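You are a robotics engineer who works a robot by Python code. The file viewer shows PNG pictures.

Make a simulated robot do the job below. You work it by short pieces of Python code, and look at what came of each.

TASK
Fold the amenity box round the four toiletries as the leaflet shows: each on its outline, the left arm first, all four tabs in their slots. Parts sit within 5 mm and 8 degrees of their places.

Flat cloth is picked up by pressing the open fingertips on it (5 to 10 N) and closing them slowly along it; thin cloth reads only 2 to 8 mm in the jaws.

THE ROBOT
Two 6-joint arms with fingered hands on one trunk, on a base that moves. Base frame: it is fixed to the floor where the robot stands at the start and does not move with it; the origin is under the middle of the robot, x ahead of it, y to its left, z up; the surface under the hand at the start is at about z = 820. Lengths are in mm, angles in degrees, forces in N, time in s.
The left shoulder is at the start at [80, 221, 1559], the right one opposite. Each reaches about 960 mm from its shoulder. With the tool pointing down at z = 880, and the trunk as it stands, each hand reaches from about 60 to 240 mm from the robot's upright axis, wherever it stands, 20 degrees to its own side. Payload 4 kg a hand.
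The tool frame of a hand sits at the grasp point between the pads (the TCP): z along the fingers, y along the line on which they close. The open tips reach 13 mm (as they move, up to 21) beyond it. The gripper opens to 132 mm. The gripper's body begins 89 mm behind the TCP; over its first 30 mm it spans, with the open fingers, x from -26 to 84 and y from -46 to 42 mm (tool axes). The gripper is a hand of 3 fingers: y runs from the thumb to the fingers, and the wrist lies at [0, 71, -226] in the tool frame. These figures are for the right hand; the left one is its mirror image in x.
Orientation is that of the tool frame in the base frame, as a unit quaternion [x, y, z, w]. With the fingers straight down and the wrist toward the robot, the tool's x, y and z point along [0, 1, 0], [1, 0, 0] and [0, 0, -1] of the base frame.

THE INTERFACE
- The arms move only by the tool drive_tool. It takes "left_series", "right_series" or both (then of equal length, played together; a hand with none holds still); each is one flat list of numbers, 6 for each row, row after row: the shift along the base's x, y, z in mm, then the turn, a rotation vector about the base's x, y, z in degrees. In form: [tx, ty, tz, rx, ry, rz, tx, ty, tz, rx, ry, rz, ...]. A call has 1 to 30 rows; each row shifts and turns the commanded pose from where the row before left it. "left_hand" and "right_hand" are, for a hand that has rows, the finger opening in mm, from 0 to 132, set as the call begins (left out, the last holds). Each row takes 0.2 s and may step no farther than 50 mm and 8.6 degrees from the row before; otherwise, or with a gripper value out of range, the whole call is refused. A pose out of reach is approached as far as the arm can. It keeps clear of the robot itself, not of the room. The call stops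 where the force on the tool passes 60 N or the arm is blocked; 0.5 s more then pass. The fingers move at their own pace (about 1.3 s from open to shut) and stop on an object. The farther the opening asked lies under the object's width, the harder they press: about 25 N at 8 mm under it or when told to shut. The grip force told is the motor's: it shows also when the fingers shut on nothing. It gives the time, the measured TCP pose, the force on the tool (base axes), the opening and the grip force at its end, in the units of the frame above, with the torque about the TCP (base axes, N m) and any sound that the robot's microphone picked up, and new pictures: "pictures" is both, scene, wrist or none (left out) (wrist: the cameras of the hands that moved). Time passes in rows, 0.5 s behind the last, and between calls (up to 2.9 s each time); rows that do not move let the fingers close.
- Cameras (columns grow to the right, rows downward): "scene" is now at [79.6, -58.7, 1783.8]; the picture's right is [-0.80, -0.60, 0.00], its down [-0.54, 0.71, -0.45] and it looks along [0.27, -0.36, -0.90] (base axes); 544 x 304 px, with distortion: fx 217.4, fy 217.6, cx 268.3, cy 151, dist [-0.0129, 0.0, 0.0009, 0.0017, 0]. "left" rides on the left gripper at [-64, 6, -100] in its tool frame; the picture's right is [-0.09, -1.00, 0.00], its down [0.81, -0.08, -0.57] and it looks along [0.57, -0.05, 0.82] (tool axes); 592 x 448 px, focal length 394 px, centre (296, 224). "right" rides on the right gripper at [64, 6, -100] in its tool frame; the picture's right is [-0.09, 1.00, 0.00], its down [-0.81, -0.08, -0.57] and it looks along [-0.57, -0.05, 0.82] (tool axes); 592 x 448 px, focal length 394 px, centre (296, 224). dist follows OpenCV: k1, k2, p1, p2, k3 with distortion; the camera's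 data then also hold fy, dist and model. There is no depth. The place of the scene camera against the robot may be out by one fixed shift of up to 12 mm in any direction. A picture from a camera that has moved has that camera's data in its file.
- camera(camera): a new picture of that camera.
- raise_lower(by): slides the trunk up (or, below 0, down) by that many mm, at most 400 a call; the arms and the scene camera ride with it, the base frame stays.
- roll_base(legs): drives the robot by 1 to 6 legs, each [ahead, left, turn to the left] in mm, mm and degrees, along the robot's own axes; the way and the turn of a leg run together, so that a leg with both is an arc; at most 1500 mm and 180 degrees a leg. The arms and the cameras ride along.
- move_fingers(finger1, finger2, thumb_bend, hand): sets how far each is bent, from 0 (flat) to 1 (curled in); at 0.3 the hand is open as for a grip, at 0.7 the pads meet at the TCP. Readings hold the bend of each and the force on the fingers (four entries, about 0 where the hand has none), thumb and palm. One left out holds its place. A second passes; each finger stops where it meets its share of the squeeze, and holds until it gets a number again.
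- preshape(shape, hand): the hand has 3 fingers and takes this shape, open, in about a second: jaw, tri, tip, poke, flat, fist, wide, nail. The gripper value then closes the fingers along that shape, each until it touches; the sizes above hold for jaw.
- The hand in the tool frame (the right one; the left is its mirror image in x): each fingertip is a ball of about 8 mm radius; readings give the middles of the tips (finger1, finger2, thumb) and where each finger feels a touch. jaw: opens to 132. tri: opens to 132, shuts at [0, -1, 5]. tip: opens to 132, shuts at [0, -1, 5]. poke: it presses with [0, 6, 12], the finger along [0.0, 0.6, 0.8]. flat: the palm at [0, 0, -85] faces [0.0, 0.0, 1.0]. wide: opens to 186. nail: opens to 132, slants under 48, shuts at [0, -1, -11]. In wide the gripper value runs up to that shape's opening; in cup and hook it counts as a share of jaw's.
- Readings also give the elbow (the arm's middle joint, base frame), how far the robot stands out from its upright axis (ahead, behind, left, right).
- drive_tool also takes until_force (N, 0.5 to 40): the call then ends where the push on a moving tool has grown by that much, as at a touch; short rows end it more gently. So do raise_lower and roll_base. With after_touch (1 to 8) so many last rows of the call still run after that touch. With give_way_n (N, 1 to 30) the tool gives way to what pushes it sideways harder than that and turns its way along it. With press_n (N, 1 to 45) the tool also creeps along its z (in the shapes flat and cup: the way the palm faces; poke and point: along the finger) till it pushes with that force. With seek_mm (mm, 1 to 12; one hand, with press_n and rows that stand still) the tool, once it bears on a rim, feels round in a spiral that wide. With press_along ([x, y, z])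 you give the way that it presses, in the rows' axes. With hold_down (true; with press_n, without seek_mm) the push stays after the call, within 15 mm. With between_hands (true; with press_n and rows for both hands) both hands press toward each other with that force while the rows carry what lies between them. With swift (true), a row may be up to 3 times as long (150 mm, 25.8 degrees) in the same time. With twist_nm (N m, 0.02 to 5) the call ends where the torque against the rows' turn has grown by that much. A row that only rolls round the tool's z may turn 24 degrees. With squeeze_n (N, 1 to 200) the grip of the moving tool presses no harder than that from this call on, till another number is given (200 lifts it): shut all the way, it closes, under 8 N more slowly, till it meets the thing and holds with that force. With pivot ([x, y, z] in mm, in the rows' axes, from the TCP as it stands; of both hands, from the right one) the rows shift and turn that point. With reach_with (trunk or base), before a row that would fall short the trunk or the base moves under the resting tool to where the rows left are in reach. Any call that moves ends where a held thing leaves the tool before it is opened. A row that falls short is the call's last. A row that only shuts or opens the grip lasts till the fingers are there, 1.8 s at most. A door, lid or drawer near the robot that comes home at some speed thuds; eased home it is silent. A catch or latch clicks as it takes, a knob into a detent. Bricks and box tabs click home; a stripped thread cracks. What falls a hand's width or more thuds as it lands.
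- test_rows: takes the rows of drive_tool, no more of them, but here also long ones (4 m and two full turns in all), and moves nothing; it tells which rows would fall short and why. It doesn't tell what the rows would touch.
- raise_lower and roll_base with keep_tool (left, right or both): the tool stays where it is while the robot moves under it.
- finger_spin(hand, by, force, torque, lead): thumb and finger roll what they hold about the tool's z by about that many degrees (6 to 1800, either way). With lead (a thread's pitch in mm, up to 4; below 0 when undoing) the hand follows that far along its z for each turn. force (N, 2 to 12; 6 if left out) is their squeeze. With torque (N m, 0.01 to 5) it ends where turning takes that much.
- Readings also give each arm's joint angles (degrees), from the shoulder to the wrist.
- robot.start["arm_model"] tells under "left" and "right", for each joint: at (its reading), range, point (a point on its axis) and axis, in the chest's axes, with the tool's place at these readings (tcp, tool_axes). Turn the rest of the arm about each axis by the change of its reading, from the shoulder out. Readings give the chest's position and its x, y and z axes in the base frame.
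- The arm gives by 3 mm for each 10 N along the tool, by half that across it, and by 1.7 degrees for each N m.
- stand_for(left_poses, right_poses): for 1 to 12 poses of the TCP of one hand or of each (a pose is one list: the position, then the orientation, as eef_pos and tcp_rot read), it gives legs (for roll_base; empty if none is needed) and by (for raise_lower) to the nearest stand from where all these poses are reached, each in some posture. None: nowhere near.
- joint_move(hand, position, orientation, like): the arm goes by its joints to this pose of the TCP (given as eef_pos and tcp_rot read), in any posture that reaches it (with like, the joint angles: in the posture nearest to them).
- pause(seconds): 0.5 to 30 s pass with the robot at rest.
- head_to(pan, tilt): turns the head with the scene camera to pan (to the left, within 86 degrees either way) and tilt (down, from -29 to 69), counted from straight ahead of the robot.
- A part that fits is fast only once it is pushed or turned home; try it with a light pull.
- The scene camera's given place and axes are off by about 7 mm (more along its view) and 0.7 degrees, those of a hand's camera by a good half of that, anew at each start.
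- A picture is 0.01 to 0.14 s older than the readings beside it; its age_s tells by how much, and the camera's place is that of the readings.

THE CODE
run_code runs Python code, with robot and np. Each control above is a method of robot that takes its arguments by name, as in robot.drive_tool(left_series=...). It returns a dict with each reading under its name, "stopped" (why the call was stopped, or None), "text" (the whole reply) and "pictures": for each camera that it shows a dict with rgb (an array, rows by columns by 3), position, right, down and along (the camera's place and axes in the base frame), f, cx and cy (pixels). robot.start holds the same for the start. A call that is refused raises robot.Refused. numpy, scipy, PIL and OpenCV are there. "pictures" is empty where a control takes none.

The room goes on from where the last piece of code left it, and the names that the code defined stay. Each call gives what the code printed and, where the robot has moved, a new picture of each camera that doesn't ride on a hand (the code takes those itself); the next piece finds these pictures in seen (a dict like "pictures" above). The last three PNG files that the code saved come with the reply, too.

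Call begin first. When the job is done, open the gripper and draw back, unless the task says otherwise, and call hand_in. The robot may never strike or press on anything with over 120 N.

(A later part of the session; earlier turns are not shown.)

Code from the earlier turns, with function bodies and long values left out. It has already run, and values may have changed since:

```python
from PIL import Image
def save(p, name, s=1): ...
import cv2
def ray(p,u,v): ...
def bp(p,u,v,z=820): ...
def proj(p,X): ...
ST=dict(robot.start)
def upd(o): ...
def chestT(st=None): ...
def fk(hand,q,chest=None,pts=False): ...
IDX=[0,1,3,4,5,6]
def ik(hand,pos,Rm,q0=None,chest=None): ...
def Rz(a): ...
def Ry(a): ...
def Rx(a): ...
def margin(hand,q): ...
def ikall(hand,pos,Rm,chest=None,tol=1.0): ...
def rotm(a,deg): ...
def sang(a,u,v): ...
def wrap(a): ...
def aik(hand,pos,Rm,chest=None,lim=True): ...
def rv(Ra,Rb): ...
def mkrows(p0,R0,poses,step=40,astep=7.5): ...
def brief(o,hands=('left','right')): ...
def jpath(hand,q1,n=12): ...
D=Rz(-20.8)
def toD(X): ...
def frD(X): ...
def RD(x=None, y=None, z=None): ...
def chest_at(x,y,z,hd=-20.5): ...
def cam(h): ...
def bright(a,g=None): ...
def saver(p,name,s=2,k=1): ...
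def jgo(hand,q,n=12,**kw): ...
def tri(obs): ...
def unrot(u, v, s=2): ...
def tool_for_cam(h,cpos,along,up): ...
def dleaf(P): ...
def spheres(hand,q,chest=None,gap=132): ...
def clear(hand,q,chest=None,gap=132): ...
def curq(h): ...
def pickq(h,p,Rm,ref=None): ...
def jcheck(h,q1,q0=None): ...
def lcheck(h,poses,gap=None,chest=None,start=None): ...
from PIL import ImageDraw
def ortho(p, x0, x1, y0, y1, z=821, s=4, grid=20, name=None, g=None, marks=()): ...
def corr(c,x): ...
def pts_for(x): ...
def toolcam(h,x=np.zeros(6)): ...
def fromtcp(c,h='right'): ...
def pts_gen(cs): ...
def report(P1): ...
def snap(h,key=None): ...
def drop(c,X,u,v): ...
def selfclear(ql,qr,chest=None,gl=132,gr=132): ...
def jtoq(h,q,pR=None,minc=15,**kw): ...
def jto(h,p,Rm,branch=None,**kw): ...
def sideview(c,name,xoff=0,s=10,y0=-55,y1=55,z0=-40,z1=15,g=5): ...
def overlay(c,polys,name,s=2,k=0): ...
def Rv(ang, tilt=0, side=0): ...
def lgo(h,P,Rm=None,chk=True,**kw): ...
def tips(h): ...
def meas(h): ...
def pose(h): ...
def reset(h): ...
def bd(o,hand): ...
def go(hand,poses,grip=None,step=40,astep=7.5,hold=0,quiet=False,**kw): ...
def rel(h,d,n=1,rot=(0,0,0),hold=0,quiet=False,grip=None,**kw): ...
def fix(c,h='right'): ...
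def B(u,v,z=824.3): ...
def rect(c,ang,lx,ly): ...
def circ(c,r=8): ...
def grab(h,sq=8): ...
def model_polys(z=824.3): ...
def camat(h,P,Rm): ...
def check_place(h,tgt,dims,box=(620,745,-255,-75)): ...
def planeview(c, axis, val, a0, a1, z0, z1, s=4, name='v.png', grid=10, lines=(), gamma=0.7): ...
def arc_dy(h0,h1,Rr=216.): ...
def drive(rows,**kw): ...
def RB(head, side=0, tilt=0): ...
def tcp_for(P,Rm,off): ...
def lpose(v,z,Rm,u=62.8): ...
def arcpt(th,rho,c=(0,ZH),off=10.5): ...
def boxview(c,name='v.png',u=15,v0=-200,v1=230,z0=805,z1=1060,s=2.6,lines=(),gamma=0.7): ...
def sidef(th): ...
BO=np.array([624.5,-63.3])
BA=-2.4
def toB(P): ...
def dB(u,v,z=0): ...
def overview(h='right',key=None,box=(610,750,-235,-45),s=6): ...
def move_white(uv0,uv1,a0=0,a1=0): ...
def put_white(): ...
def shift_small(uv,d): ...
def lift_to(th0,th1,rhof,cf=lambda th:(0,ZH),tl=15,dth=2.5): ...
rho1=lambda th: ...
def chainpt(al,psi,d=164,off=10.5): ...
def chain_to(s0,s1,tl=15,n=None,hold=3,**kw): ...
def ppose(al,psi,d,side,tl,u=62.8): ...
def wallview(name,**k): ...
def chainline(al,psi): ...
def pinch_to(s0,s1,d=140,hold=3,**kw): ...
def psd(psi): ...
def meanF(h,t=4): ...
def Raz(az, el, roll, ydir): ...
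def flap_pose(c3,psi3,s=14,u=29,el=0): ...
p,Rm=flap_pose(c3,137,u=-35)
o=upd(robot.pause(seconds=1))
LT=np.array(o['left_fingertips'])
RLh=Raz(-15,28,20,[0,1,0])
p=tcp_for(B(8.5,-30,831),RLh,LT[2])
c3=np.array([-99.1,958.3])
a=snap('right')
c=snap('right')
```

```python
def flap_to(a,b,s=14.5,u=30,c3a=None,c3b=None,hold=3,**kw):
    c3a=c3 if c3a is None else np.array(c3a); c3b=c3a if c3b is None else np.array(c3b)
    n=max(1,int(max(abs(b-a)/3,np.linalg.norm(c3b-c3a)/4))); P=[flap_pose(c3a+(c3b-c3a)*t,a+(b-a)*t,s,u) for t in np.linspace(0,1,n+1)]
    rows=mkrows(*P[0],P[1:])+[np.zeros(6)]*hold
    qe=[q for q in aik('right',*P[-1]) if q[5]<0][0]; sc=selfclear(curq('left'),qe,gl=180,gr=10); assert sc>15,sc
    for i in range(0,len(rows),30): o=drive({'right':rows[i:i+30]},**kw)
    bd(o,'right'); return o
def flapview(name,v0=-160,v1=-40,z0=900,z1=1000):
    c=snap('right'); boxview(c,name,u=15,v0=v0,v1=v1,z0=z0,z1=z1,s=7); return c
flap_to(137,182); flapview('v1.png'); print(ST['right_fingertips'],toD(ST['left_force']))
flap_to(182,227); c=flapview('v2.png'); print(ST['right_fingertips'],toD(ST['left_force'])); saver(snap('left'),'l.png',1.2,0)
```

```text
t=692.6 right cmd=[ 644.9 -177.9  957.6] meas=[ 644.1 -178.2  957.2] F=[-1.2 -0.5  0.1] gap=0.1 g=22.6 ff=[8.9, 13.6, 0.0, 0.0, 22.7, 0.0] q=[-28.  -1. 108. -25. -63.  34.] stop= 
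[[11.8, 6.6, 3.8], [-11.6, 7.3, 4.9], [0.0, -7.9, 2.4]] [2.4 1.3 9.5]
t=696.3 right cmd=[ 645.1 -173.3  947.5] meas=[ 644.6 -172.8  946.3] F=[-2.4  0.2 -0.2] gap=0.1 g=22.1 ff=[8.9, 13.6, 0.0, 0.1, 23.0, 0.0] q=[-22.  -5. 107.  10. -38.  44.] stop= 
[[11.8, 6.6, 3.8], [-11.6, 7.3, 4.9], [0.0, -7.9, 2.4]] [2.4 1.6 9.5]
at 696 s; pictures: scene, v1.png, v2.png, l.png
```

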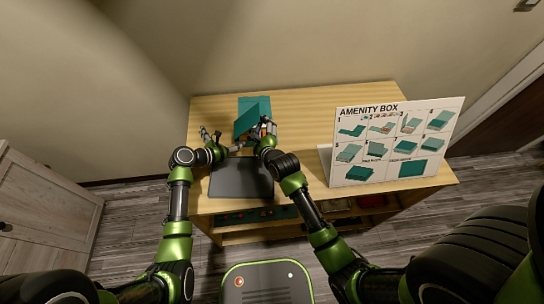

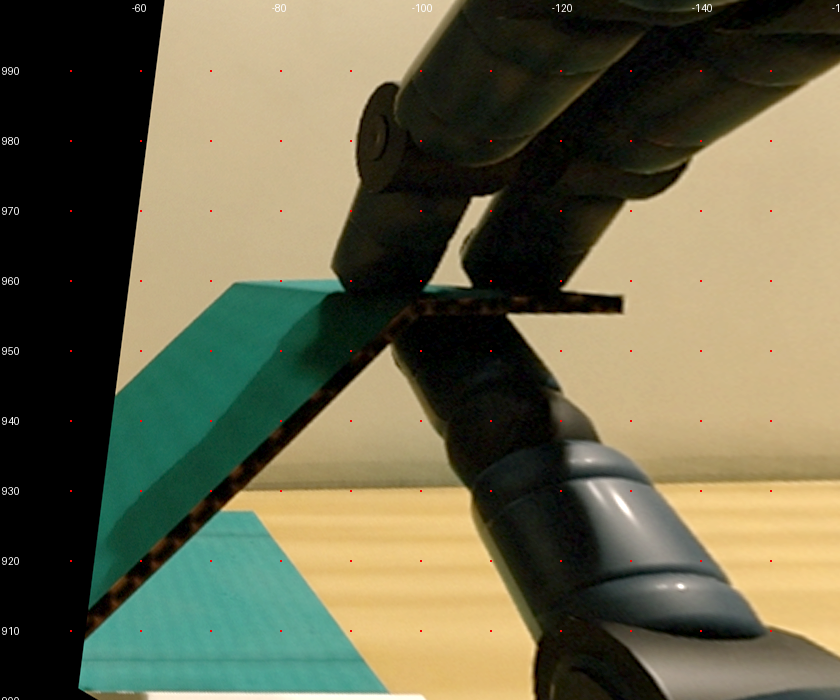

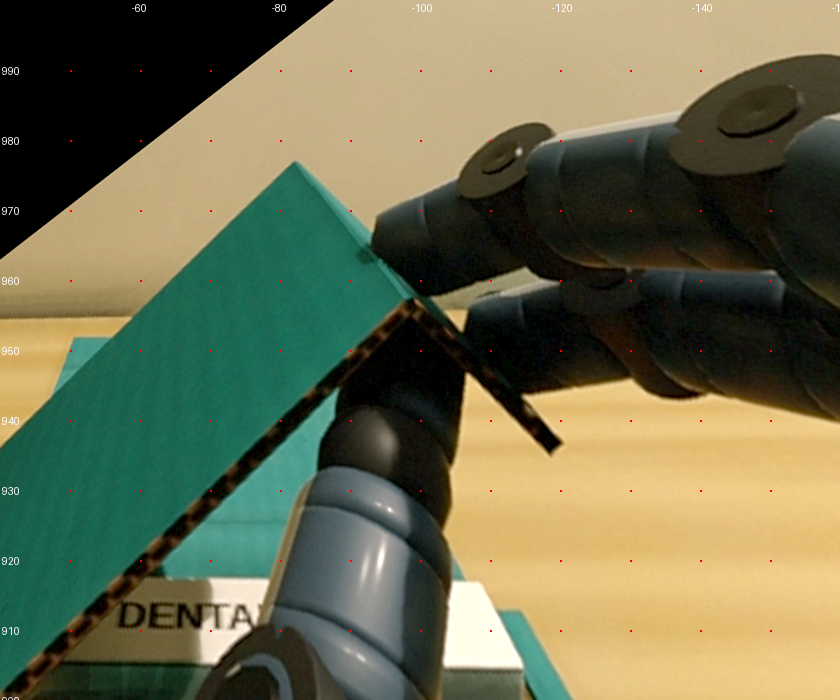

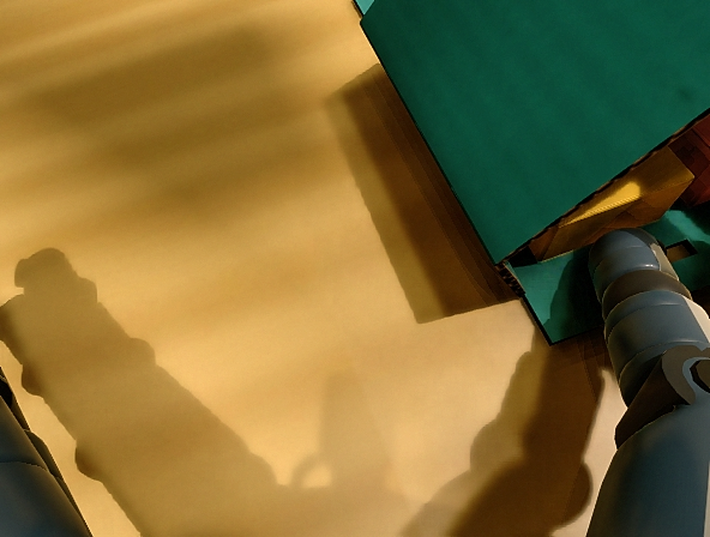

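```python
rel('right',(-1,0,0),2,quiet=True)
flap_to(227,239); flapview('v1.png'); print(ST['right_ft_torque'])
flap_to(239,250); flapview('v2.png'); print(ST['right_ft_torque'],ST['right_fingertips'])
```

```text
t=699.0 right cmd=[ 644.3 -170.9  945.6] meas=[ 644.4 -171.7  945.8] F=[ 0.6 -1.2  0. ] gap=0.1 g=22.2 ff=[8.2, 13.8, 0.0, 0.1, 27.4, 0.1] q=[-21.  -6. 105.  22. -31.  42.] stop= 
[-0.21, 0.02, 0.01]
t=700.2 right cmd=[ 644.4 -168.4  944.4] meas=[ 643.2 -168.5  942.5] F=[-1.6 -1.6  0.4] gap=0.1 g=22.1 ff=[7.3, 15.4, 0.1, 0.0, 54.7, 0.0] q=[-21.  -6. 103.  37. -25.  35.] stop= 
[-0.86, -0.07, 0.22] [[12.1, 4.1, 5.4], [-11.7, 6.7, 6.2], [0.1, -8.3, 3.9]]
at 700 s; pictures: scene, v1.png, v2.png
```

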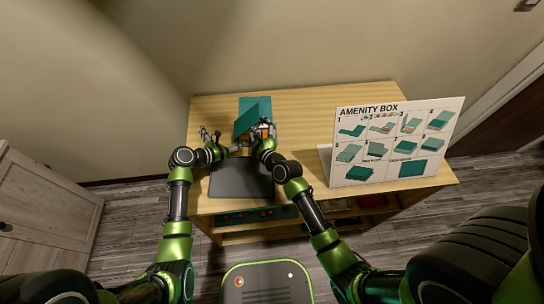

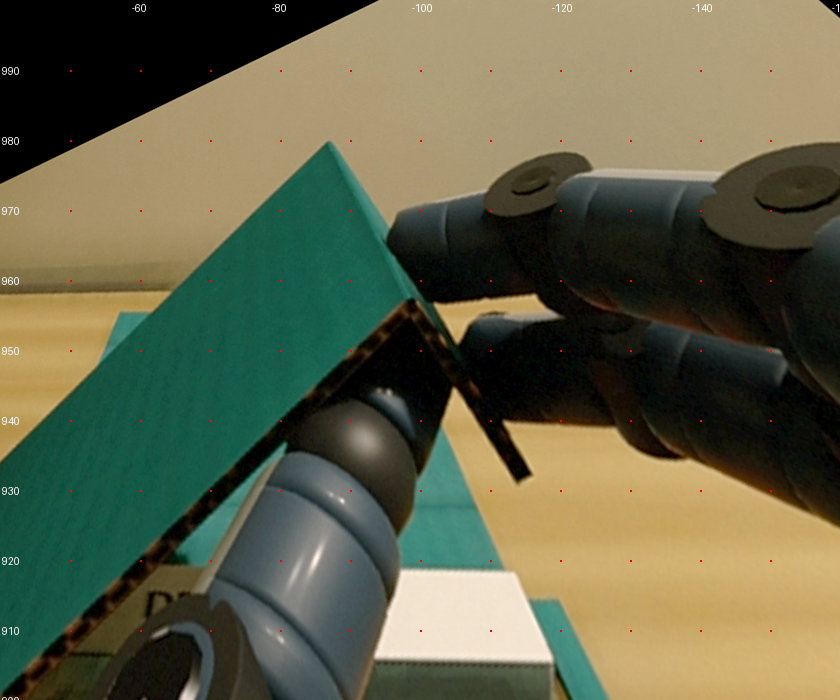

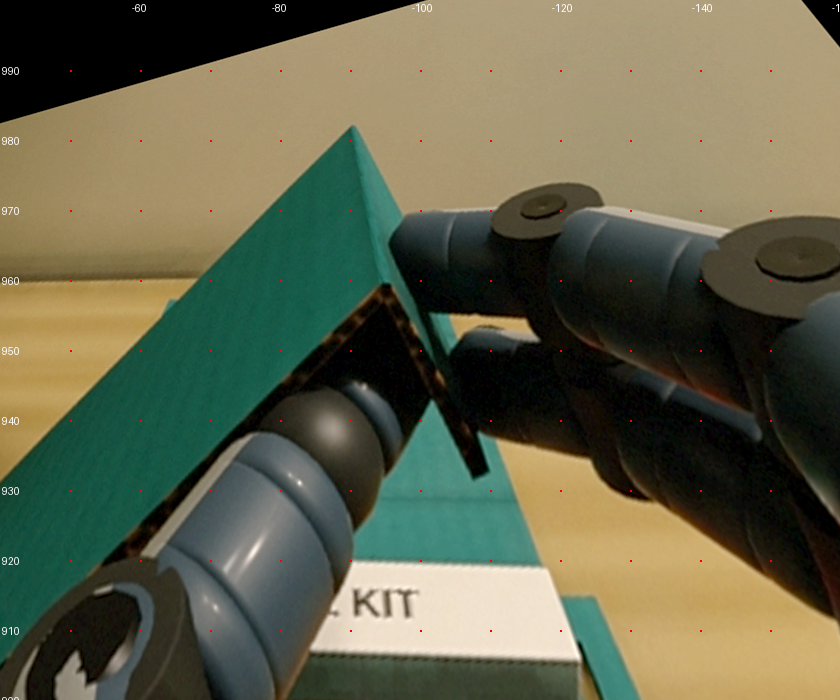

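```python
import inspect
print(c3)
p,Rm=pose('right'); print(toB(toD(p)), toB(toD(flap_pose(c3,250,14.5,30)[0])))
o=flap_to(250,226); print(o['right_finger forces'],o['right_ft_torque'])
```

```text
[-99.1 958.3]
[  24.2 -104.2  944.4] [  25.5 -104.1  944.7]
t=702.6 right cmd=[ 644.1 -173.5  947.6] meas=[ 642.9 -172.8  947.8] F=[-2.   0.8  0.3] gap=0.1 g=22.3 ff=[9.3, 13.0, 0.1, 0.1, 22.0, 0.1] q=[-22.  -5. 107.   9. -39.  44.] stop= 
[9.3, 13.0, 0.1, 0.1, 22.0, 0.1] [-0.07, -0.07, 0.01]
at 703 s; pictures: scene
```

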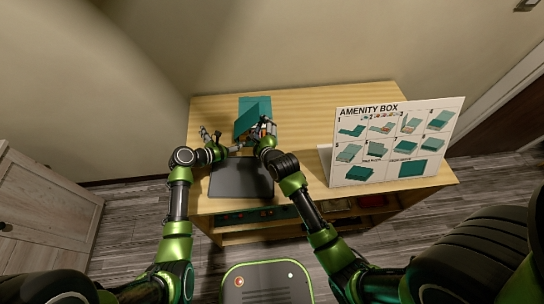

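```python
o=flap_to(226,213); print(o['right_finger forces'],o['right_ft_torque'])
o=rel('right',(0,0,0),1,hold=4,grip=22)
print(tips('right'))
o=rel('right',dB(-50,0,0),4,hold=3)
c=snap('right'); saver(c,'a.png',s=1.5,k=0)
boxview(c,'b.png',u=15,v0=-160,v1=-40,z0=900,z1=1000,s=7)
```

```text
t=704.1 right cmd=[ 643.9 -175.4  950.2] meas=[ 642.9 -173.9  950.6] F=[-0.8  0.7  0. ] gap=0.1 g=21.6 ff=[9.8, 12.5, 0.0, 0.0, 21.9, 0.0] q=[-24.  -4. 108.  -2. -47.  43.] stop= 
[9.8, 12.5, 0.0, 0.0, 21.9, 0.0] [-0.04, -0.05, 0.0]
t=706.1 right cmd=[ 643.9 -175.4  950.2] meas=[ 644.6 -174.8  950.2] F=[-0.5 -0.5  0.1] gap=22.1 g=0.0 ff=[0.0, 0.0, 0.1, 0.1, 0.1, 0.0] q=[-24.  -4. 108.  -2. -47.  43.] stop= 
[[ 648.5 -175.8  972.3]
 [ 648.9 -195.5  960.1]
 [ 648.2 -165.   933.3]]
t=708.3 right cmd=[ 594.  -173.6  950. ] meas=[ 594.6 -175.5  948.8] F=[ 0.3 -0.1 -0.1] gap=22.1 g=0.0 ff=[0.0, 0.0, 0.0, 0.1, 0.0, 0.1] q=[-28. -11. 115.  -6. -47.  48.] stop=
at 708 s; pictures: scene, a.png, b.png
```

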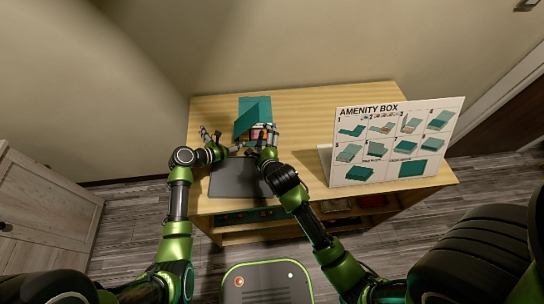

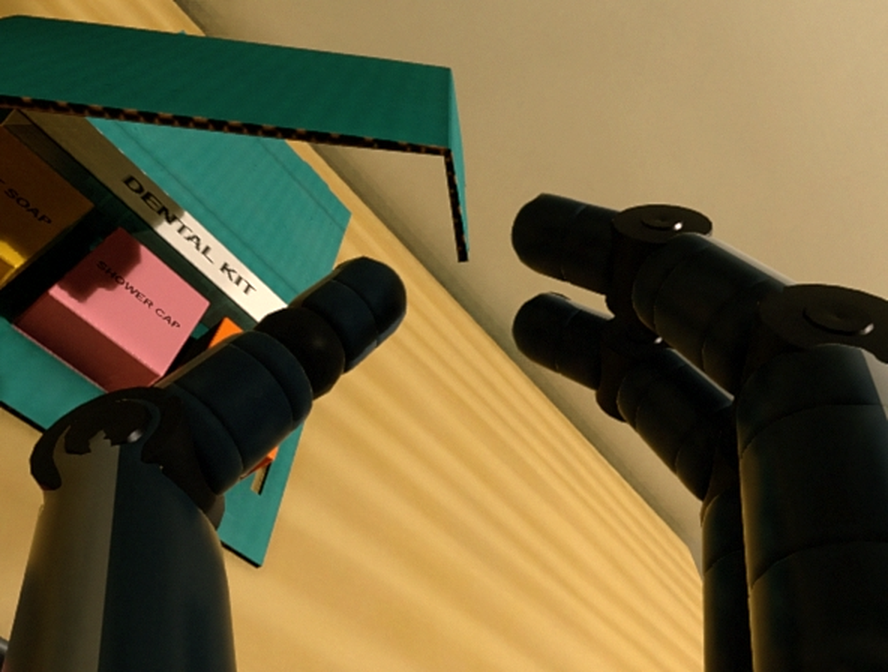

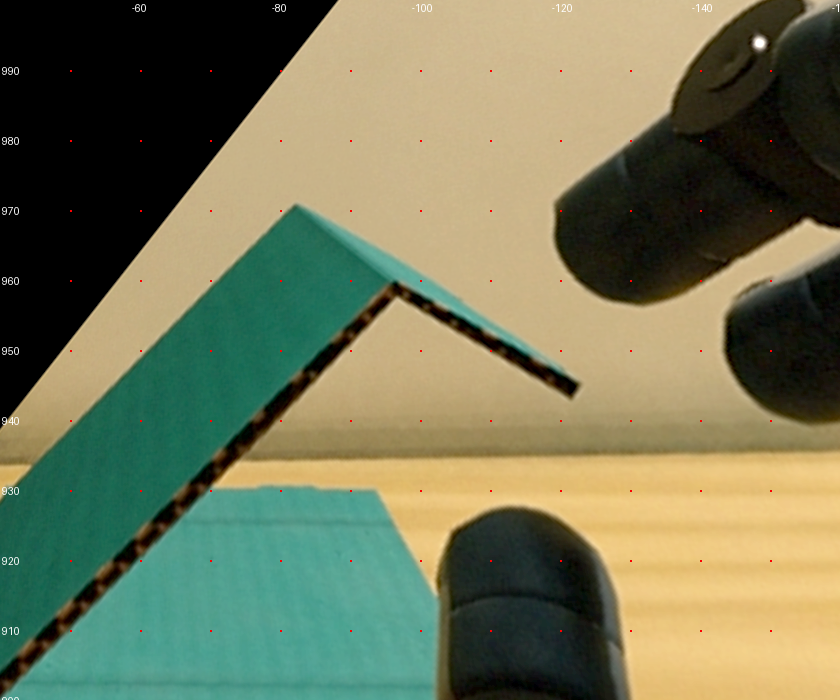

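```python
c=snap('left'); saver(c,'l.png',s=1.5,k=0)
def vpose(T_vz,roll,tilt,gap,u=60):
    # thumb ball centre at (u,v,z); y_tool points right & down by 'roll'; tool tilted about y toward +u by 'tilt'
    y=np.array([0,-np.cos(np.radians(roll)),-np.sin(np.radians(roll))]); z0=np.array([0,np.sin(np.radians(roll)),-np.cos(np.radians(roll))])
    z=z0*np.cos(np.radians(tilt))+np.array([1,0,0])*np.sin(np.radians(tilt))
    Rm=D@Rz(BA)@D.T@RD(y=y,z=z); return tcp_for(B(u,*T_vz),Rm,[0,-(gap/2+8.5),THZ(gap)]),Rm
THZ=lambda g: 4+8*(1-((g-66)/66)**2)
print(ST['right_fingertips'])
for roll,gap,vT in[(45,25,-132),(30,43,-110),(20,70,-80)]:
  for tilt in(0,20,35,50):
    p,Rm=vpose((vT,863.3),roll,tilt,gap); s=aik('right',p,Rm)
    print(roll,tilt,[(np.round(q[IDX]),np.round(clear('right',q,None,gap)),round(margin('right',q)),round(selfclear(curq('left'),q,gl=180,gr=gap))) for q in s])
```

```text
[[11.9, 18.7, 4.6], [-11.2, 19.2, 5.8], [-0.4, -19.9, 3.9]]
45 0 [(array([   8.,   37.,   43.,  -96.,   95., -101.]), array([-50., 185.,  19.]), 20, 141), (array([  8.,  37.,  43.,  84., -95.,  79.]), array([-50., 185.,  19.]), 20, 141)]
45 20 [(array([   8.,   20.,   69.,  -93.,   80., -105.]), array([-60., 233.,  17.]), 35, 128), (array([  8.,  20.,  69.,  87., -80.,  75.]), array([-60., 233.,  17.]), 35, 128)]
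45 35 [(array([   6.,   11.,   78.,  -89.,   67., -115.]), array([-60., 270.,  12.]), 48, 116), (array([  6.,  11.,  78.,  91., -67.,  65.]), array([-60., 270.,  12.]), 48, 116)]
45 50 [(array([   2.,    4.,   82.,  -79.,   54., -133.]), array([-47., 292.,   6.]), 39, 103), (array([  2.,   4.,  82., 101., -54.,  47.]), array([-48., 292.,   6.]), 61, 104)]
30 0 [(array([   3.,   34.,   57., -110.,   91.,  -89.]), array([-49., 182.,  36.]), 24, 125), (array([  3.,  34.,  57.,  70., -91.,  91.]), array([-50., 182.,  36.]), 24, 126)]
30 20 [(array([   3.,   19.,   79., -110.,   78.,  -96.]), array([-52., 230.,  33.]), 37, 111), (array([  3.,  19.,  79.,  70., -78.,  84.]), array([-52., 230.,  33.]), 37, 111)]
30 35 [(array([   1.,   10.,   87., -108.,   64., -106.]), array([-40., 269.,  27.]), 51, 98), (array([  1.,  10.,  87.,  72., -64.,  74.]), array([-40., 269.,  27.]), 51, 98)]
30 50 [(array([  -2.,    3.,   89., -100.,   50., -124.]), array([-17., 292.,  18.]), 48, 85), (array([ -2.,   3.,  89.,  80., -50.,  56.]), array([-17., 292.,  18.]), 58, 85)]
20 0 [(array([  -1.,   33.,   62., -120.,   90.,  -83.]), array([-13., 180.,  41.]), 25, 107), (array([ -1.,  33.,  62.,  60., -90.,  97.]), array([-13., 180.,  41.]), 25, 107)]
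20 20 [(array([  -2.,   19.,   83., -122.,   77.,  -90.]), array([-10., 228.,  38.]), 38, 91), (array([ -2.,  19.,  83.,  58., -77.,  90.]), array([-11., 228.,  38.]), 38, 91)]
20 35 [(array([  -4.,   10.,   91., -121.,   63., -100.]), array([  0., 267.,  32.]), 43, 77), (array([ -4.,  10.,  91.,  59., -63.,  80.]), array([  0., 267.,  32.]), 52, 77)]
20 50 [(array([  -7.,    3.,   93., -115.,   48., -116.]), array([ 17., 293.,  22.]), 49, 63), (array([ -7.,   3.,  93.,  65., -48.,  64.]), array([ 16., 293.,  22.]), 54, 63)]
at 708 s; pictures: l.png
```

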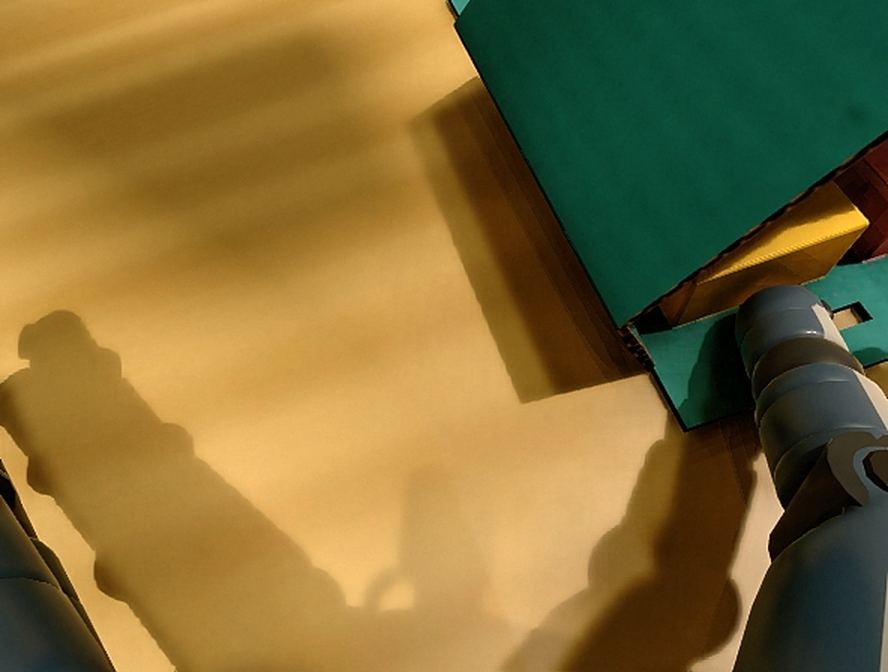

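```python
def vR(roll,tilt):
    y=np.array([0,np.cos(np.radians(roll)),np.sin(np.radians(roll))]); z0=np.array([0,np.sin(np.radians(roll)),-np.cos(np.radians(roll))])
    z=z0*np.cos(np.radians(tilt))+np.array([1,0,0])*np.sin(np.radians(tilt))
    return D@Rz(BA)@D.T@RD(y=y,z=z)
print(curq('right')[IDX])
for roll,gap in[(45,25),(30,43),(0,43)]:
  for tilt in(0,20,35,50,65):
    Rm=vR(roll,tilt); p=tcp_for(B(60,-161.5,834) if roll>0 else B(60,-120,965),Rm,[0,-(gap/2+8.5),THZ(gap)]); s=aik('right',p,Rm)
    print(roll,tilt,[(np.round(q[IDX]),np.round(clear('right',q,None,gap)),round(margin('right',q)),round(selfclear(curq('left'),q,gl=180,gr=gap))) for q in s])
```

```text
[-27.6 -10.7 114.7  -6.1 -47.   47.6]
45 0 [(array([ -2.,  34.,  65.,   5., -98., -85.]), array([ -8., 221.,  30.]), 17, 131)]
45 20 [(array([ -4.,  20.,  85.,   2., -90., -70.]), array([  1., 267.,  27.]), 25, 118)]
45 35 [(array([ -7.,  12.,  94.,  -5., -80., -57.]), array([ 22., 279.,  23.]), 35, 106)]
45 50 [(array([-12.,   5.,  97., -15., -69., -39.]), array([ 54., 289.,  16.]), 46, 88)]
45 65 [(array([-18.,   2.,  95., 149.,  61., 164.]), array([ 79., 295.,   2.]), 8, 63), (array([-18.,   2.,  95., -31., -61., -16.]), array([ 79., 295.,   2.]), 52, 63)]
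30 0 [(array([  -8.,   36.,   66.,  -10., -103.,  -81.]), array([ 47., 216.,  47.]), 12, 115)]
30 20 [(array([-11.,  22.,  85., -15., -95., -68.]), array([ 64., 265.,  44.]), 20, 101)]
30 35 [(array([-14.,  14.,  93., 159.,  86., 125.]), array([ 73., 278.,  38.]), 5, 88), (array([-14.,  14.,  93., -21., -86., -55.]), array([ 73., 278.,  38.]), 29, 88)]
30 50 [(array([-19.,   8.,  96., 149.,  76., 142.]), array([ 85., 289.,  29.]), 15, 73), (array([-19.,   8.,  96., -31., -76., -38.]), array([ 86., 289.,  29.]), 39, 73)]
30 65 [(array([-24.,   4.,  92., 135.,  68., 163.]), array([101., 296.,  -1.]), 9, 54), (array([-24.,   4.,  92., -45., -68., -17.]), array([101., 296.,  -1.]), 47, 54)]
0 0 []
0 20 [(array([-27.,  37.,  80., 131., 114., 105.]), array([175., 260., 172.]), 1, 100), (array([ -27.,   37.,   80.,  -49., -114.,  -75.]), array([176., 260., 172.]), 1, 100)]
0 35 [(array([-30.,  28.,  90., 126., 106., 114.]), array([169., 273., 165.]), 9, 88), (array([ -30.,   28.,   90.,  -54., -106.,  -66.]), array([169., 273., 165.]), 9, 88)]
0 50 [(array([-33.,  21.,  95., 120.,  97., 126.]), array([167., 284., 148.]), 18, 73), (array([-33.,  21.,  95., -60., -97., -54.]), array([167., 284., 149.]), 18, 73)]
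0 65 [(array([-35.,  14.,  95., 111.,  88., 142.]), array([166., 291., 110.]), 27, 61), (array([-35.,  14.,  95., -69., -88., -38.]), array([166., 292., 110.]), 27, 61)]
at 708 s; pictures: none, as the robot has not moved
```

```python
o=rel('right',dB(-30,0,55),3,grip=36,hold=2)
TT=np.array(ST['right_fingertips']); print(TT)
TLT=40
for r in(38,40,42,44):
    Rm=vR(r,TLT); print(r, [np.round(Rz(-BA)@toD(Rm@(TT[i]-TT[0])),1) for i in(1,2)])
def cpose(al,psi,d,off=9.25,u=55,r0=42):
    Rm=vR(r0-(180-psi),TLT); return tcp_for(B(u,*chainpt(al,psi,d,off)),Rm,TT[0]),Rm
p,Rm=cpose(68,135.3,124,45); 
w1=(frD(B(-40,-100,1010)),Rm)
print(lcheck('right',[w1,(p,Rm)]), toB(toD(p)), toB(toD(pose('right')[0])))
P=[cpose(68+22*t,135.3+44.7*t,124) for t in np.linspace(0,1,10)]
q=[q for q in aik('right',*P[0]) if q[5]<0][0]
print(lcheck('right',P[1:],start=(*P[0],q)))
print([round(selfclear(curq('left'),[q for q in aik('right',*x) if q[5]<0][0],gl=180,gr=36)) for x in P+[w1]])
```

```text
t=709.5 right cmd=[ 564.1 -172.4 1004.6] meas=[ 564.3 -173.  1002.5] F=[-0.1 -0.5 -0.5] gap=35.3 g=0.1 ff=[0.0, 0.1, 0.1, 0.0, 0.1, 0.0] q=[-31. -13. 126.  -8. -56.  50.] stop= 
[[ 12.3  25.9   5.1]
 [-12.4  25.5   6.4]
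 [ -1.2 -26.9   4.4]]
38 [array([19.8, -9.5, 11.5]), array([  9.9, -47.3, -25.2])]
40 [array([19.8, -9.9, 11.1]), array([  9.9, -46.4, -26.9])]
42 [array([ 19.8, -10.3,  10.8]), array([  9.9, -45.4, -28.5])]
44 [array([ 19.8, -10.6,  10.4]), array([  9.9, -44.4, -30.1])]
{'clear': array([146.6, 267.1, 135.7]), 'margin': np.float64(-1.3), 'dq': np.float64(4.6), 'qend': array([ -33.,   29.,   88.,  -59., -104.,  -63.])} [ 61.1 -70.2 984. ] [ -55.8 -111.6 1004.6]
{'clear': array([ 40.2, 269.3,  24.2]), 'margin': np.float64(14.5), 'dq': np.float64(2.6), 'qend': array([ -9.,  11.,  94., -11., -77., -51.])}
[79, 90, 101, 111, 108, 107, 105, 104, 103, 103, 96]
at 709 s; pictures: scene
```

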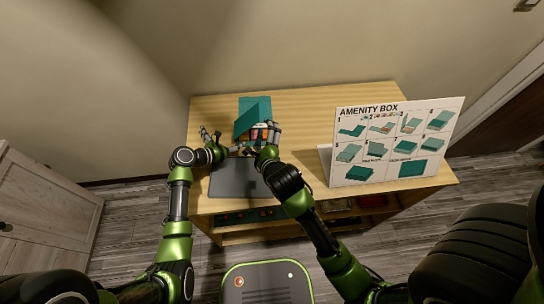

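```python
p,Rm=cpose(68,135.3,124,40)
w1=(frD(B(-30,-100,1010)),vR(15,50)); w2=(frD(B(40,-80,1000)),vR(0,42))
r=lcheck('right',[w1,w2,(p,Rm)]); print(r); assert r['margin']>0
o=go('right',[w1,w2,(p,Rm)],hold=3)
c=snap('right'); saver(c,'a.png',s=1.5,k=0)
print([toB(t) for t in tips('right')])
```

```text
{'clear': array([142.1, 267.3, 135.2]), 'margin': np.float64(8.7), 'dq': np.float64(4.9), 'qend': array([ -33.,   29.,   88.,  -59., -104.,  -62.])}
t=714.1 right cmd=[ 682.4 -139.5  980.2] meas=[ 681.8 -139.6  978.6] F=[-0.6  0.6  0.3] gap=35.5 g=0.0 ff=[0.0, 0.0, 0.1, 0.0, 0.0, 0.1] q=[ -33.   28.   89.  -59. -104.  -62.] stop= 
[array([ 54.9, -48.4, 967.1]), array([ 74.7, -48.1, 982. ]), array([  64.8, -100.7,  978.8])]
at 714 s; pictures: scene, a.png
```

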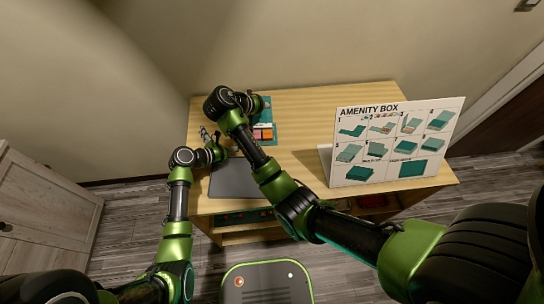

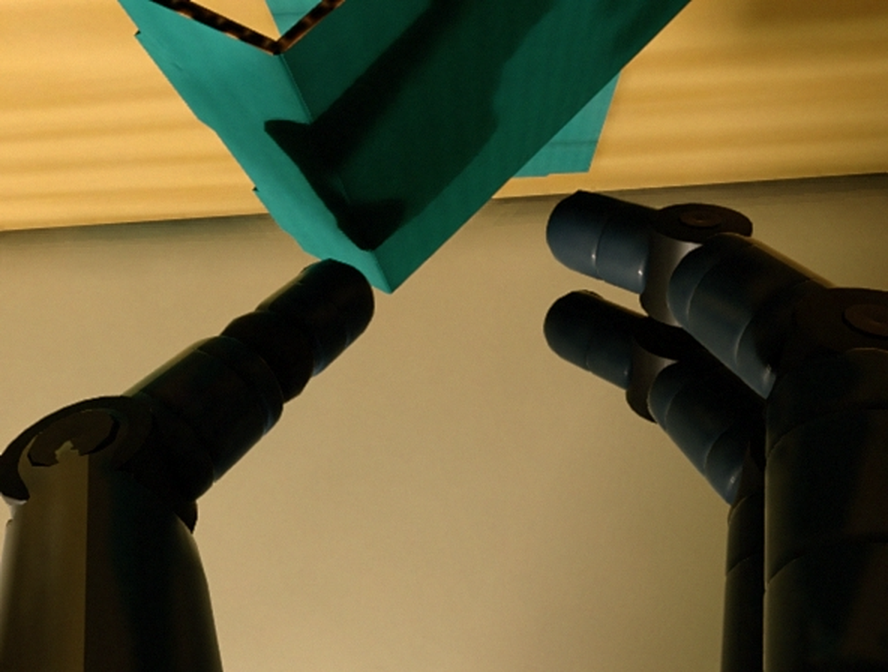

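```python
def close_to(t0,t1,d0=124,d1=None,hold=3,**kw):
    d1=d0 if d1 is None else d1
    n=max(1,int(abs(t1-t0)*44.7/2.5))
    P=[cpose(68+22*t,135.3+44.7*t,d) for t,d in zip(np.linspace(t0,t1,n+1)[1:],np.linspace(d0,d1,n+1)[1:])]
    return go('right',P,hold=hold,**kw)
o=go('right',[cpose(68,135.3,125)],step=8,hold=1)
o=close_to(0,0.78,125)
c=snap('right'); saver(c,'a.png',s=1.5,k=2)
boxview(c,'b.png',u=15,v0=-190,v1=-90,z0=812,z1=900,s=8,lines=[[chainpt(68+22*.78,135.3+44.7*.78,d,0) for d in(0,153)],[(-149.7,823.5),(-149.7,820),(-154.7,820),(-154.7,823.5),(-164,823.5),(-164,820)]])
print([toB(t) for t in tips('right')])
```

```text
t=715.4 right cmd=[ 681.8 -161.9  959.4] meas=[ 683.2 -162.2  960. ] F=[ 0.2 -0.3 -0.2] gap=35.5 g=0.0 ff=[0.0, 0.0, 0.1, 0.0, 0.1, 0.1] q=[ -31.   26.   90.  -58. -102.  -62.] stop= 
t=718.7 right cmd=[ 679.5 -212.8  880.5] meas=[ 680.1 -211.8  879.9] F=[ 0.3 -0.7 -0.6] gap=36.0 g=0.1 ff=[0.2, 0.0, 0.1, 0.0, 0.2, 0.1] q=[-14.  12.  98. -22. -85. -52.] stop= 
[array([  55.1, -118.8,  884.3]), array([  74.9, -127.1,  896.7]), array([  65. , -168.4,  863.9])]
at 719 s; pictures: scene, a.png, b.png
```

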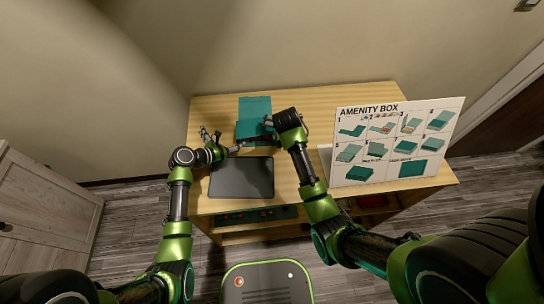

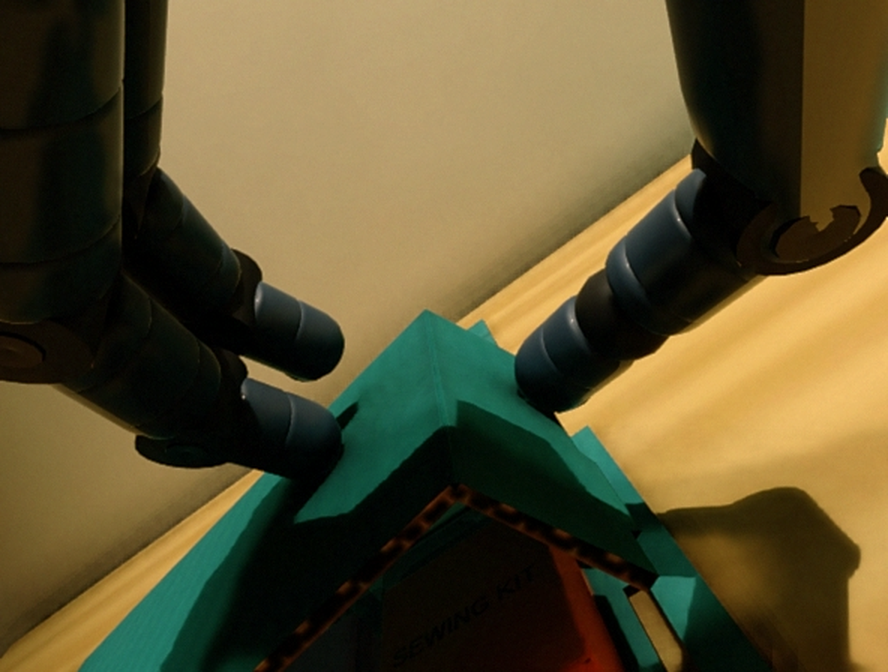

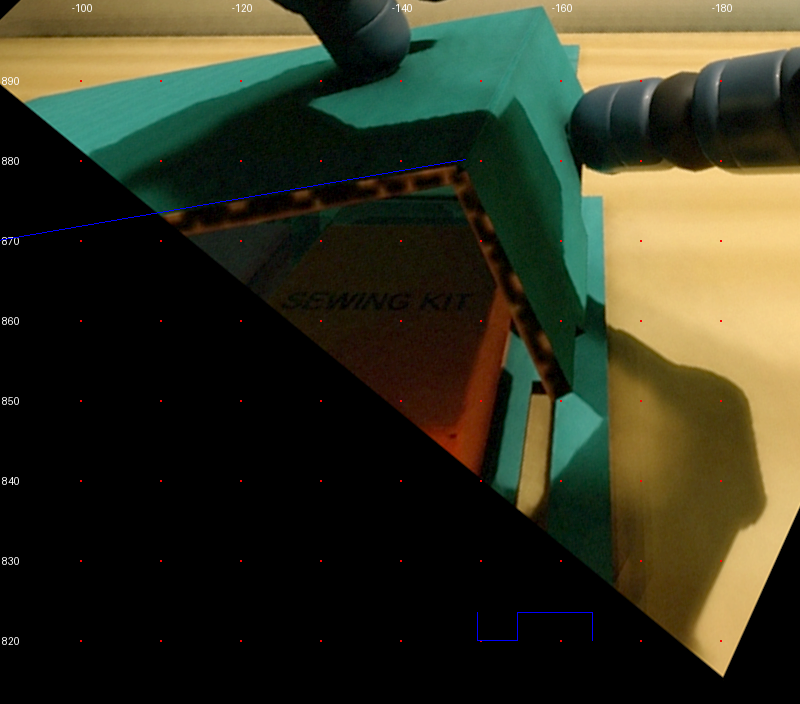

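```python
o=close_to(0.78,0.92,125,120)
c=snap('right'); saver(c,'a.png',s=1.5,k=2)
print('cam',toB(toD(c['position'])))
def topview(c,name,u0,u1,v0,v1,z,s=8,lines=(),gamma=0.7):
    us=u1-np.arange(int((u1-u0)*s))/s; vs=v1-np.arange(int((v1-v0)*s))/s
    U,Vv=np.meshgrid(us,vs,indexing='ij'); P=np.stack([U,Vv,np.full_like(U,z)],-1).reshape(-1,3)@Rz(BA).T+np.r_[BO,0]
    uv=proj(c,frD(P)).reshape(U.shape+(2,)).astype(np.float32); im=cv2.remap(c['rgb'],uv[...,0]-.5,uv[...,1]-.5,cv2.INTER_CUBIC)
    I=Image.fromarray((255*(bright(im)/255.)**gamma).astype(np.uint8)); d=ImageDraw.Draw(I); g=10 if s>3 else 20
    for a in range(int(np.ceil(u0/g)*g),int(u1),g):
        r=(u1-a)*s; d.text((2,r-5),str(a),fill='white')
        for b in range(int(np.ceil(v0/g)*g),int(v1),g): x=(v1-b)*s; d.point([(x,r),(x+1,r),(x,r+1),(x+1,r+1)],fill='red')
    for b in range(int(np.ceil(v0/20)*20),int(v1),20): d.text(((v1-b)*s-8,2),str(b),fill='white')
    for L in lines: d.line([((v1-b)*s,(u1-a)*s) for a,b in L],fill='blue')
    I.save(name)
def R4(u0,u1,v0,v1): return [(u0,v0),(u0,v1),(u1,v1),(u1,v0),(u0,v0)]
BL=[R4(0,113.7,0,-164),R4(24,52,-149.7,-154.7),R4(73.7,101.5,-149.7,-154.7),R4(8.8,13.8,-22,-50),R4(8.8,13.8,-102,-129.5)]
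topview(c,'c.png',-5,120,-190,-120,823.5,s=6,lines=BL)
boxview(c,'b.png',u=15,v0=-190,v1=-110,z0=812,z1=880,s=10,lines=[[(-149.7,823.5),(-149.7,820),(-154.7,820),(-154.7,823.5),(-164,823.5),(-164,820)]])
print([toB(t) for t in tips('right')])
```

```text
t=719.8 right cmd=[ 679.6 -211.7  863.8] meas=[ 680.1 -212.2  863.2] F=[0.4 0.1 0.3] gap=35.8 g=0.0 ff=[0.1, 0.1, 0.0, 0.0, 0.7, 0.1] q=[-11.  11.  96. -15. -80. -51.] stop= 
cam [ -51.7 -166.9  894.4]
[array([  55.1, -118.3,  870.6]), array([  74.9, -127.9,  882. ]), array([  65. , -165.4,  845. ])]
at 720 s; pictures: scene, a.png, c.png, b.png
```

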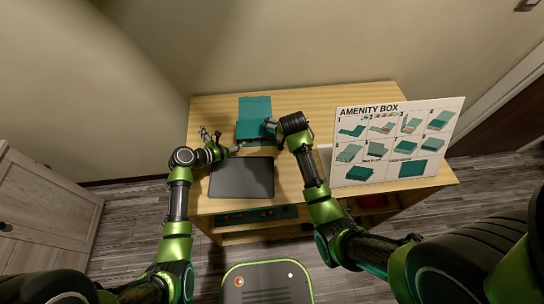

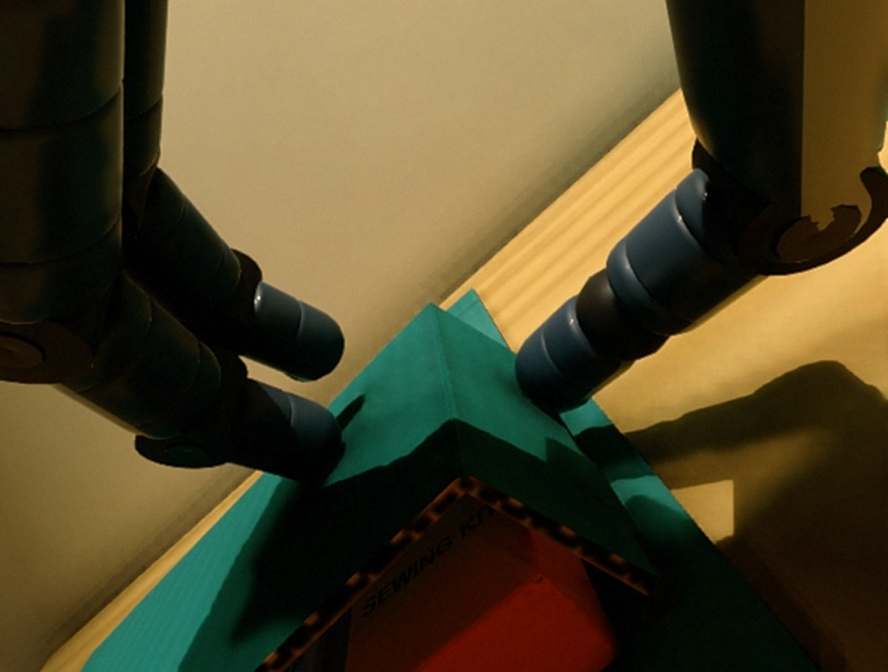

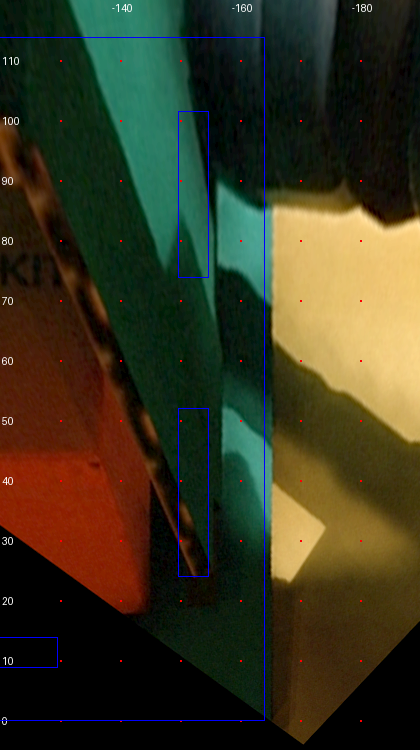

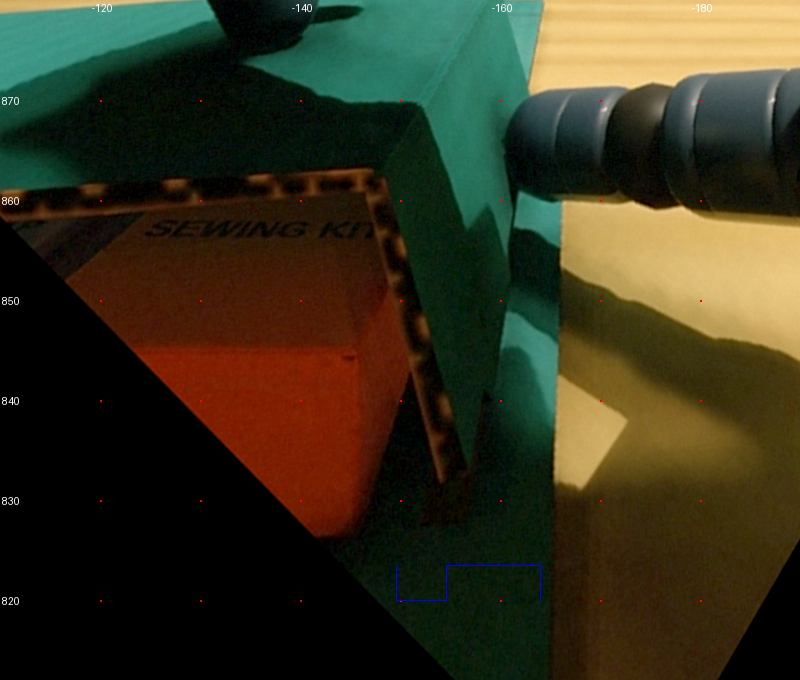

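```python
SL=[[(-151,823.5),(-151,820),(-156,820),(-156,823.5),(-165.2,823.5),(-165.2,820)]]
def lookR():
    c=snap('right'); boxview(c,'b.png',u=15,v0=-180,v1=-125,z0=815,z1=870,s=13,lines=SL,gamma=0.5); return c
o=rel('right',dB(0,2,-4),3,hold=3)
c=lookR(); print([toB(t) for t in tips('right')])
```

```text
t=721.7 right cmd=[ 679.7 -209.7  859.7] meas=[ 680.3 -209.9  859. ] F=[-0.5 -0.7 -0.8] gap=33.5 g=0.0 ff=[0.2, 0.0, 0.1, 0.1, 0.8, 0.0] q=[-12.  11.  95. -15. -80. -51.] stop= 
[array([  55.2, -116.4,  866.5]), array([  74.9, -125.9,  877.9]), array([  65.1, -162.9,  839.4])]
at 722 s; pictures: scene, b.png
```

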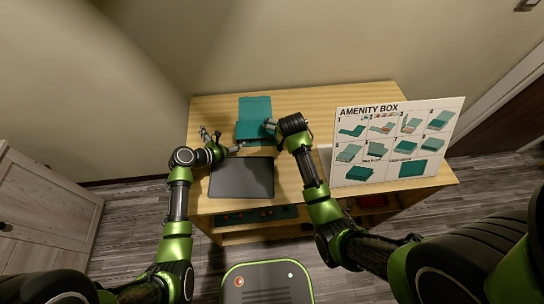

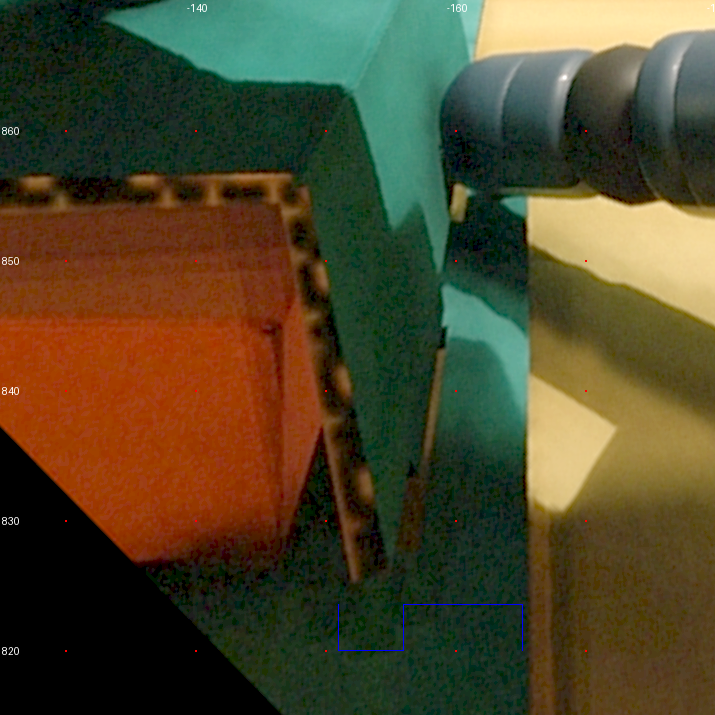

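```python
o=rel('right',dB(0,0,-6),6,hold=3,until_force=5)
print(o['text'][:300]); print([l for l in o['text'].split('\n') if 'sound' in l or 'click' in l])
c=lookR(); print([toB(t) for t in tips('right')])
```

```text
t=723.7 right cmd=[ 679.7 -209.7  853.7] meas=[ 680.  -210.4  854.4] F=[-1.4 -1.7  2.9] gap=35.9 g=0.1 ff=[2.7, 0.0, 0.0, 0.1, 0.5, 0.0] q=[-12.  11.  95. -15. -79. -51.] stop= 
clock: 723.7
left_eef_pos: [604.1, -256.4, 845.3]
left_tcp_rot: [0.362, 0.776, -0.121, 0.503]
left_force: [2.5, 0.2, 9.6]
left_mean force: [2.68, 0.76, 9.72]
left_still pressing with: 10
left_ft_torque: [-0.53, 0.46, 0.11]
left_finger_gap: 161.6
left_grasp_force: 4.9
left_shape: fingers
left_bend: [
[]
[array([  55.5, -114.9,  862.4]), array([  74.9, -125.9,  871.9]), array([  63.7, -163.3,  834.1])]
at 724 s; pictures: scene, b.png
```

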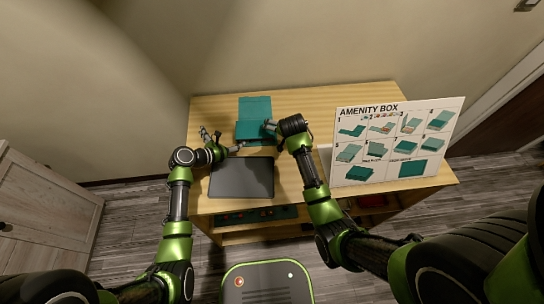

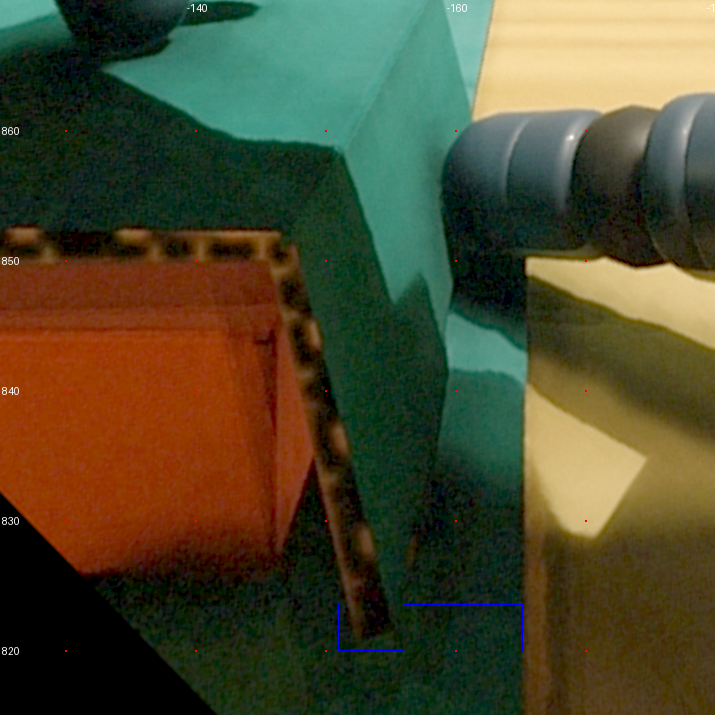

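```python
def snd(o): return [l for l in o['text'].split('\n') if not l.startswith(('left','right','clock','trunk t','robot x','stands','chest','head pan'))]
o=rel('right',dB(0,-4,-1.5),4,hold=3,until_force=8); print(snd(o))
c=lookR(); print([toB(t) for t in tips('right')])
```

```text
t=725.3 right cmd=[ 679.6 -213.7  852.2] meas=[ 680. -213.  855.] F=[0.7 2.2 5.4] gap=35.8 g=0.0 ff=[5.2, 0.0, 0.1, 0.0, 0.0, 0.0] q=[-11.  11.  95. -14. -78. -51.] stop= 
[]
[array([  55.5, -118.3,  860. ]), array([  74.9, -129.9,  870.4]), array([  63.7, -167.3,  832.6])]
at 725 s; pictures: scene, b.png
```

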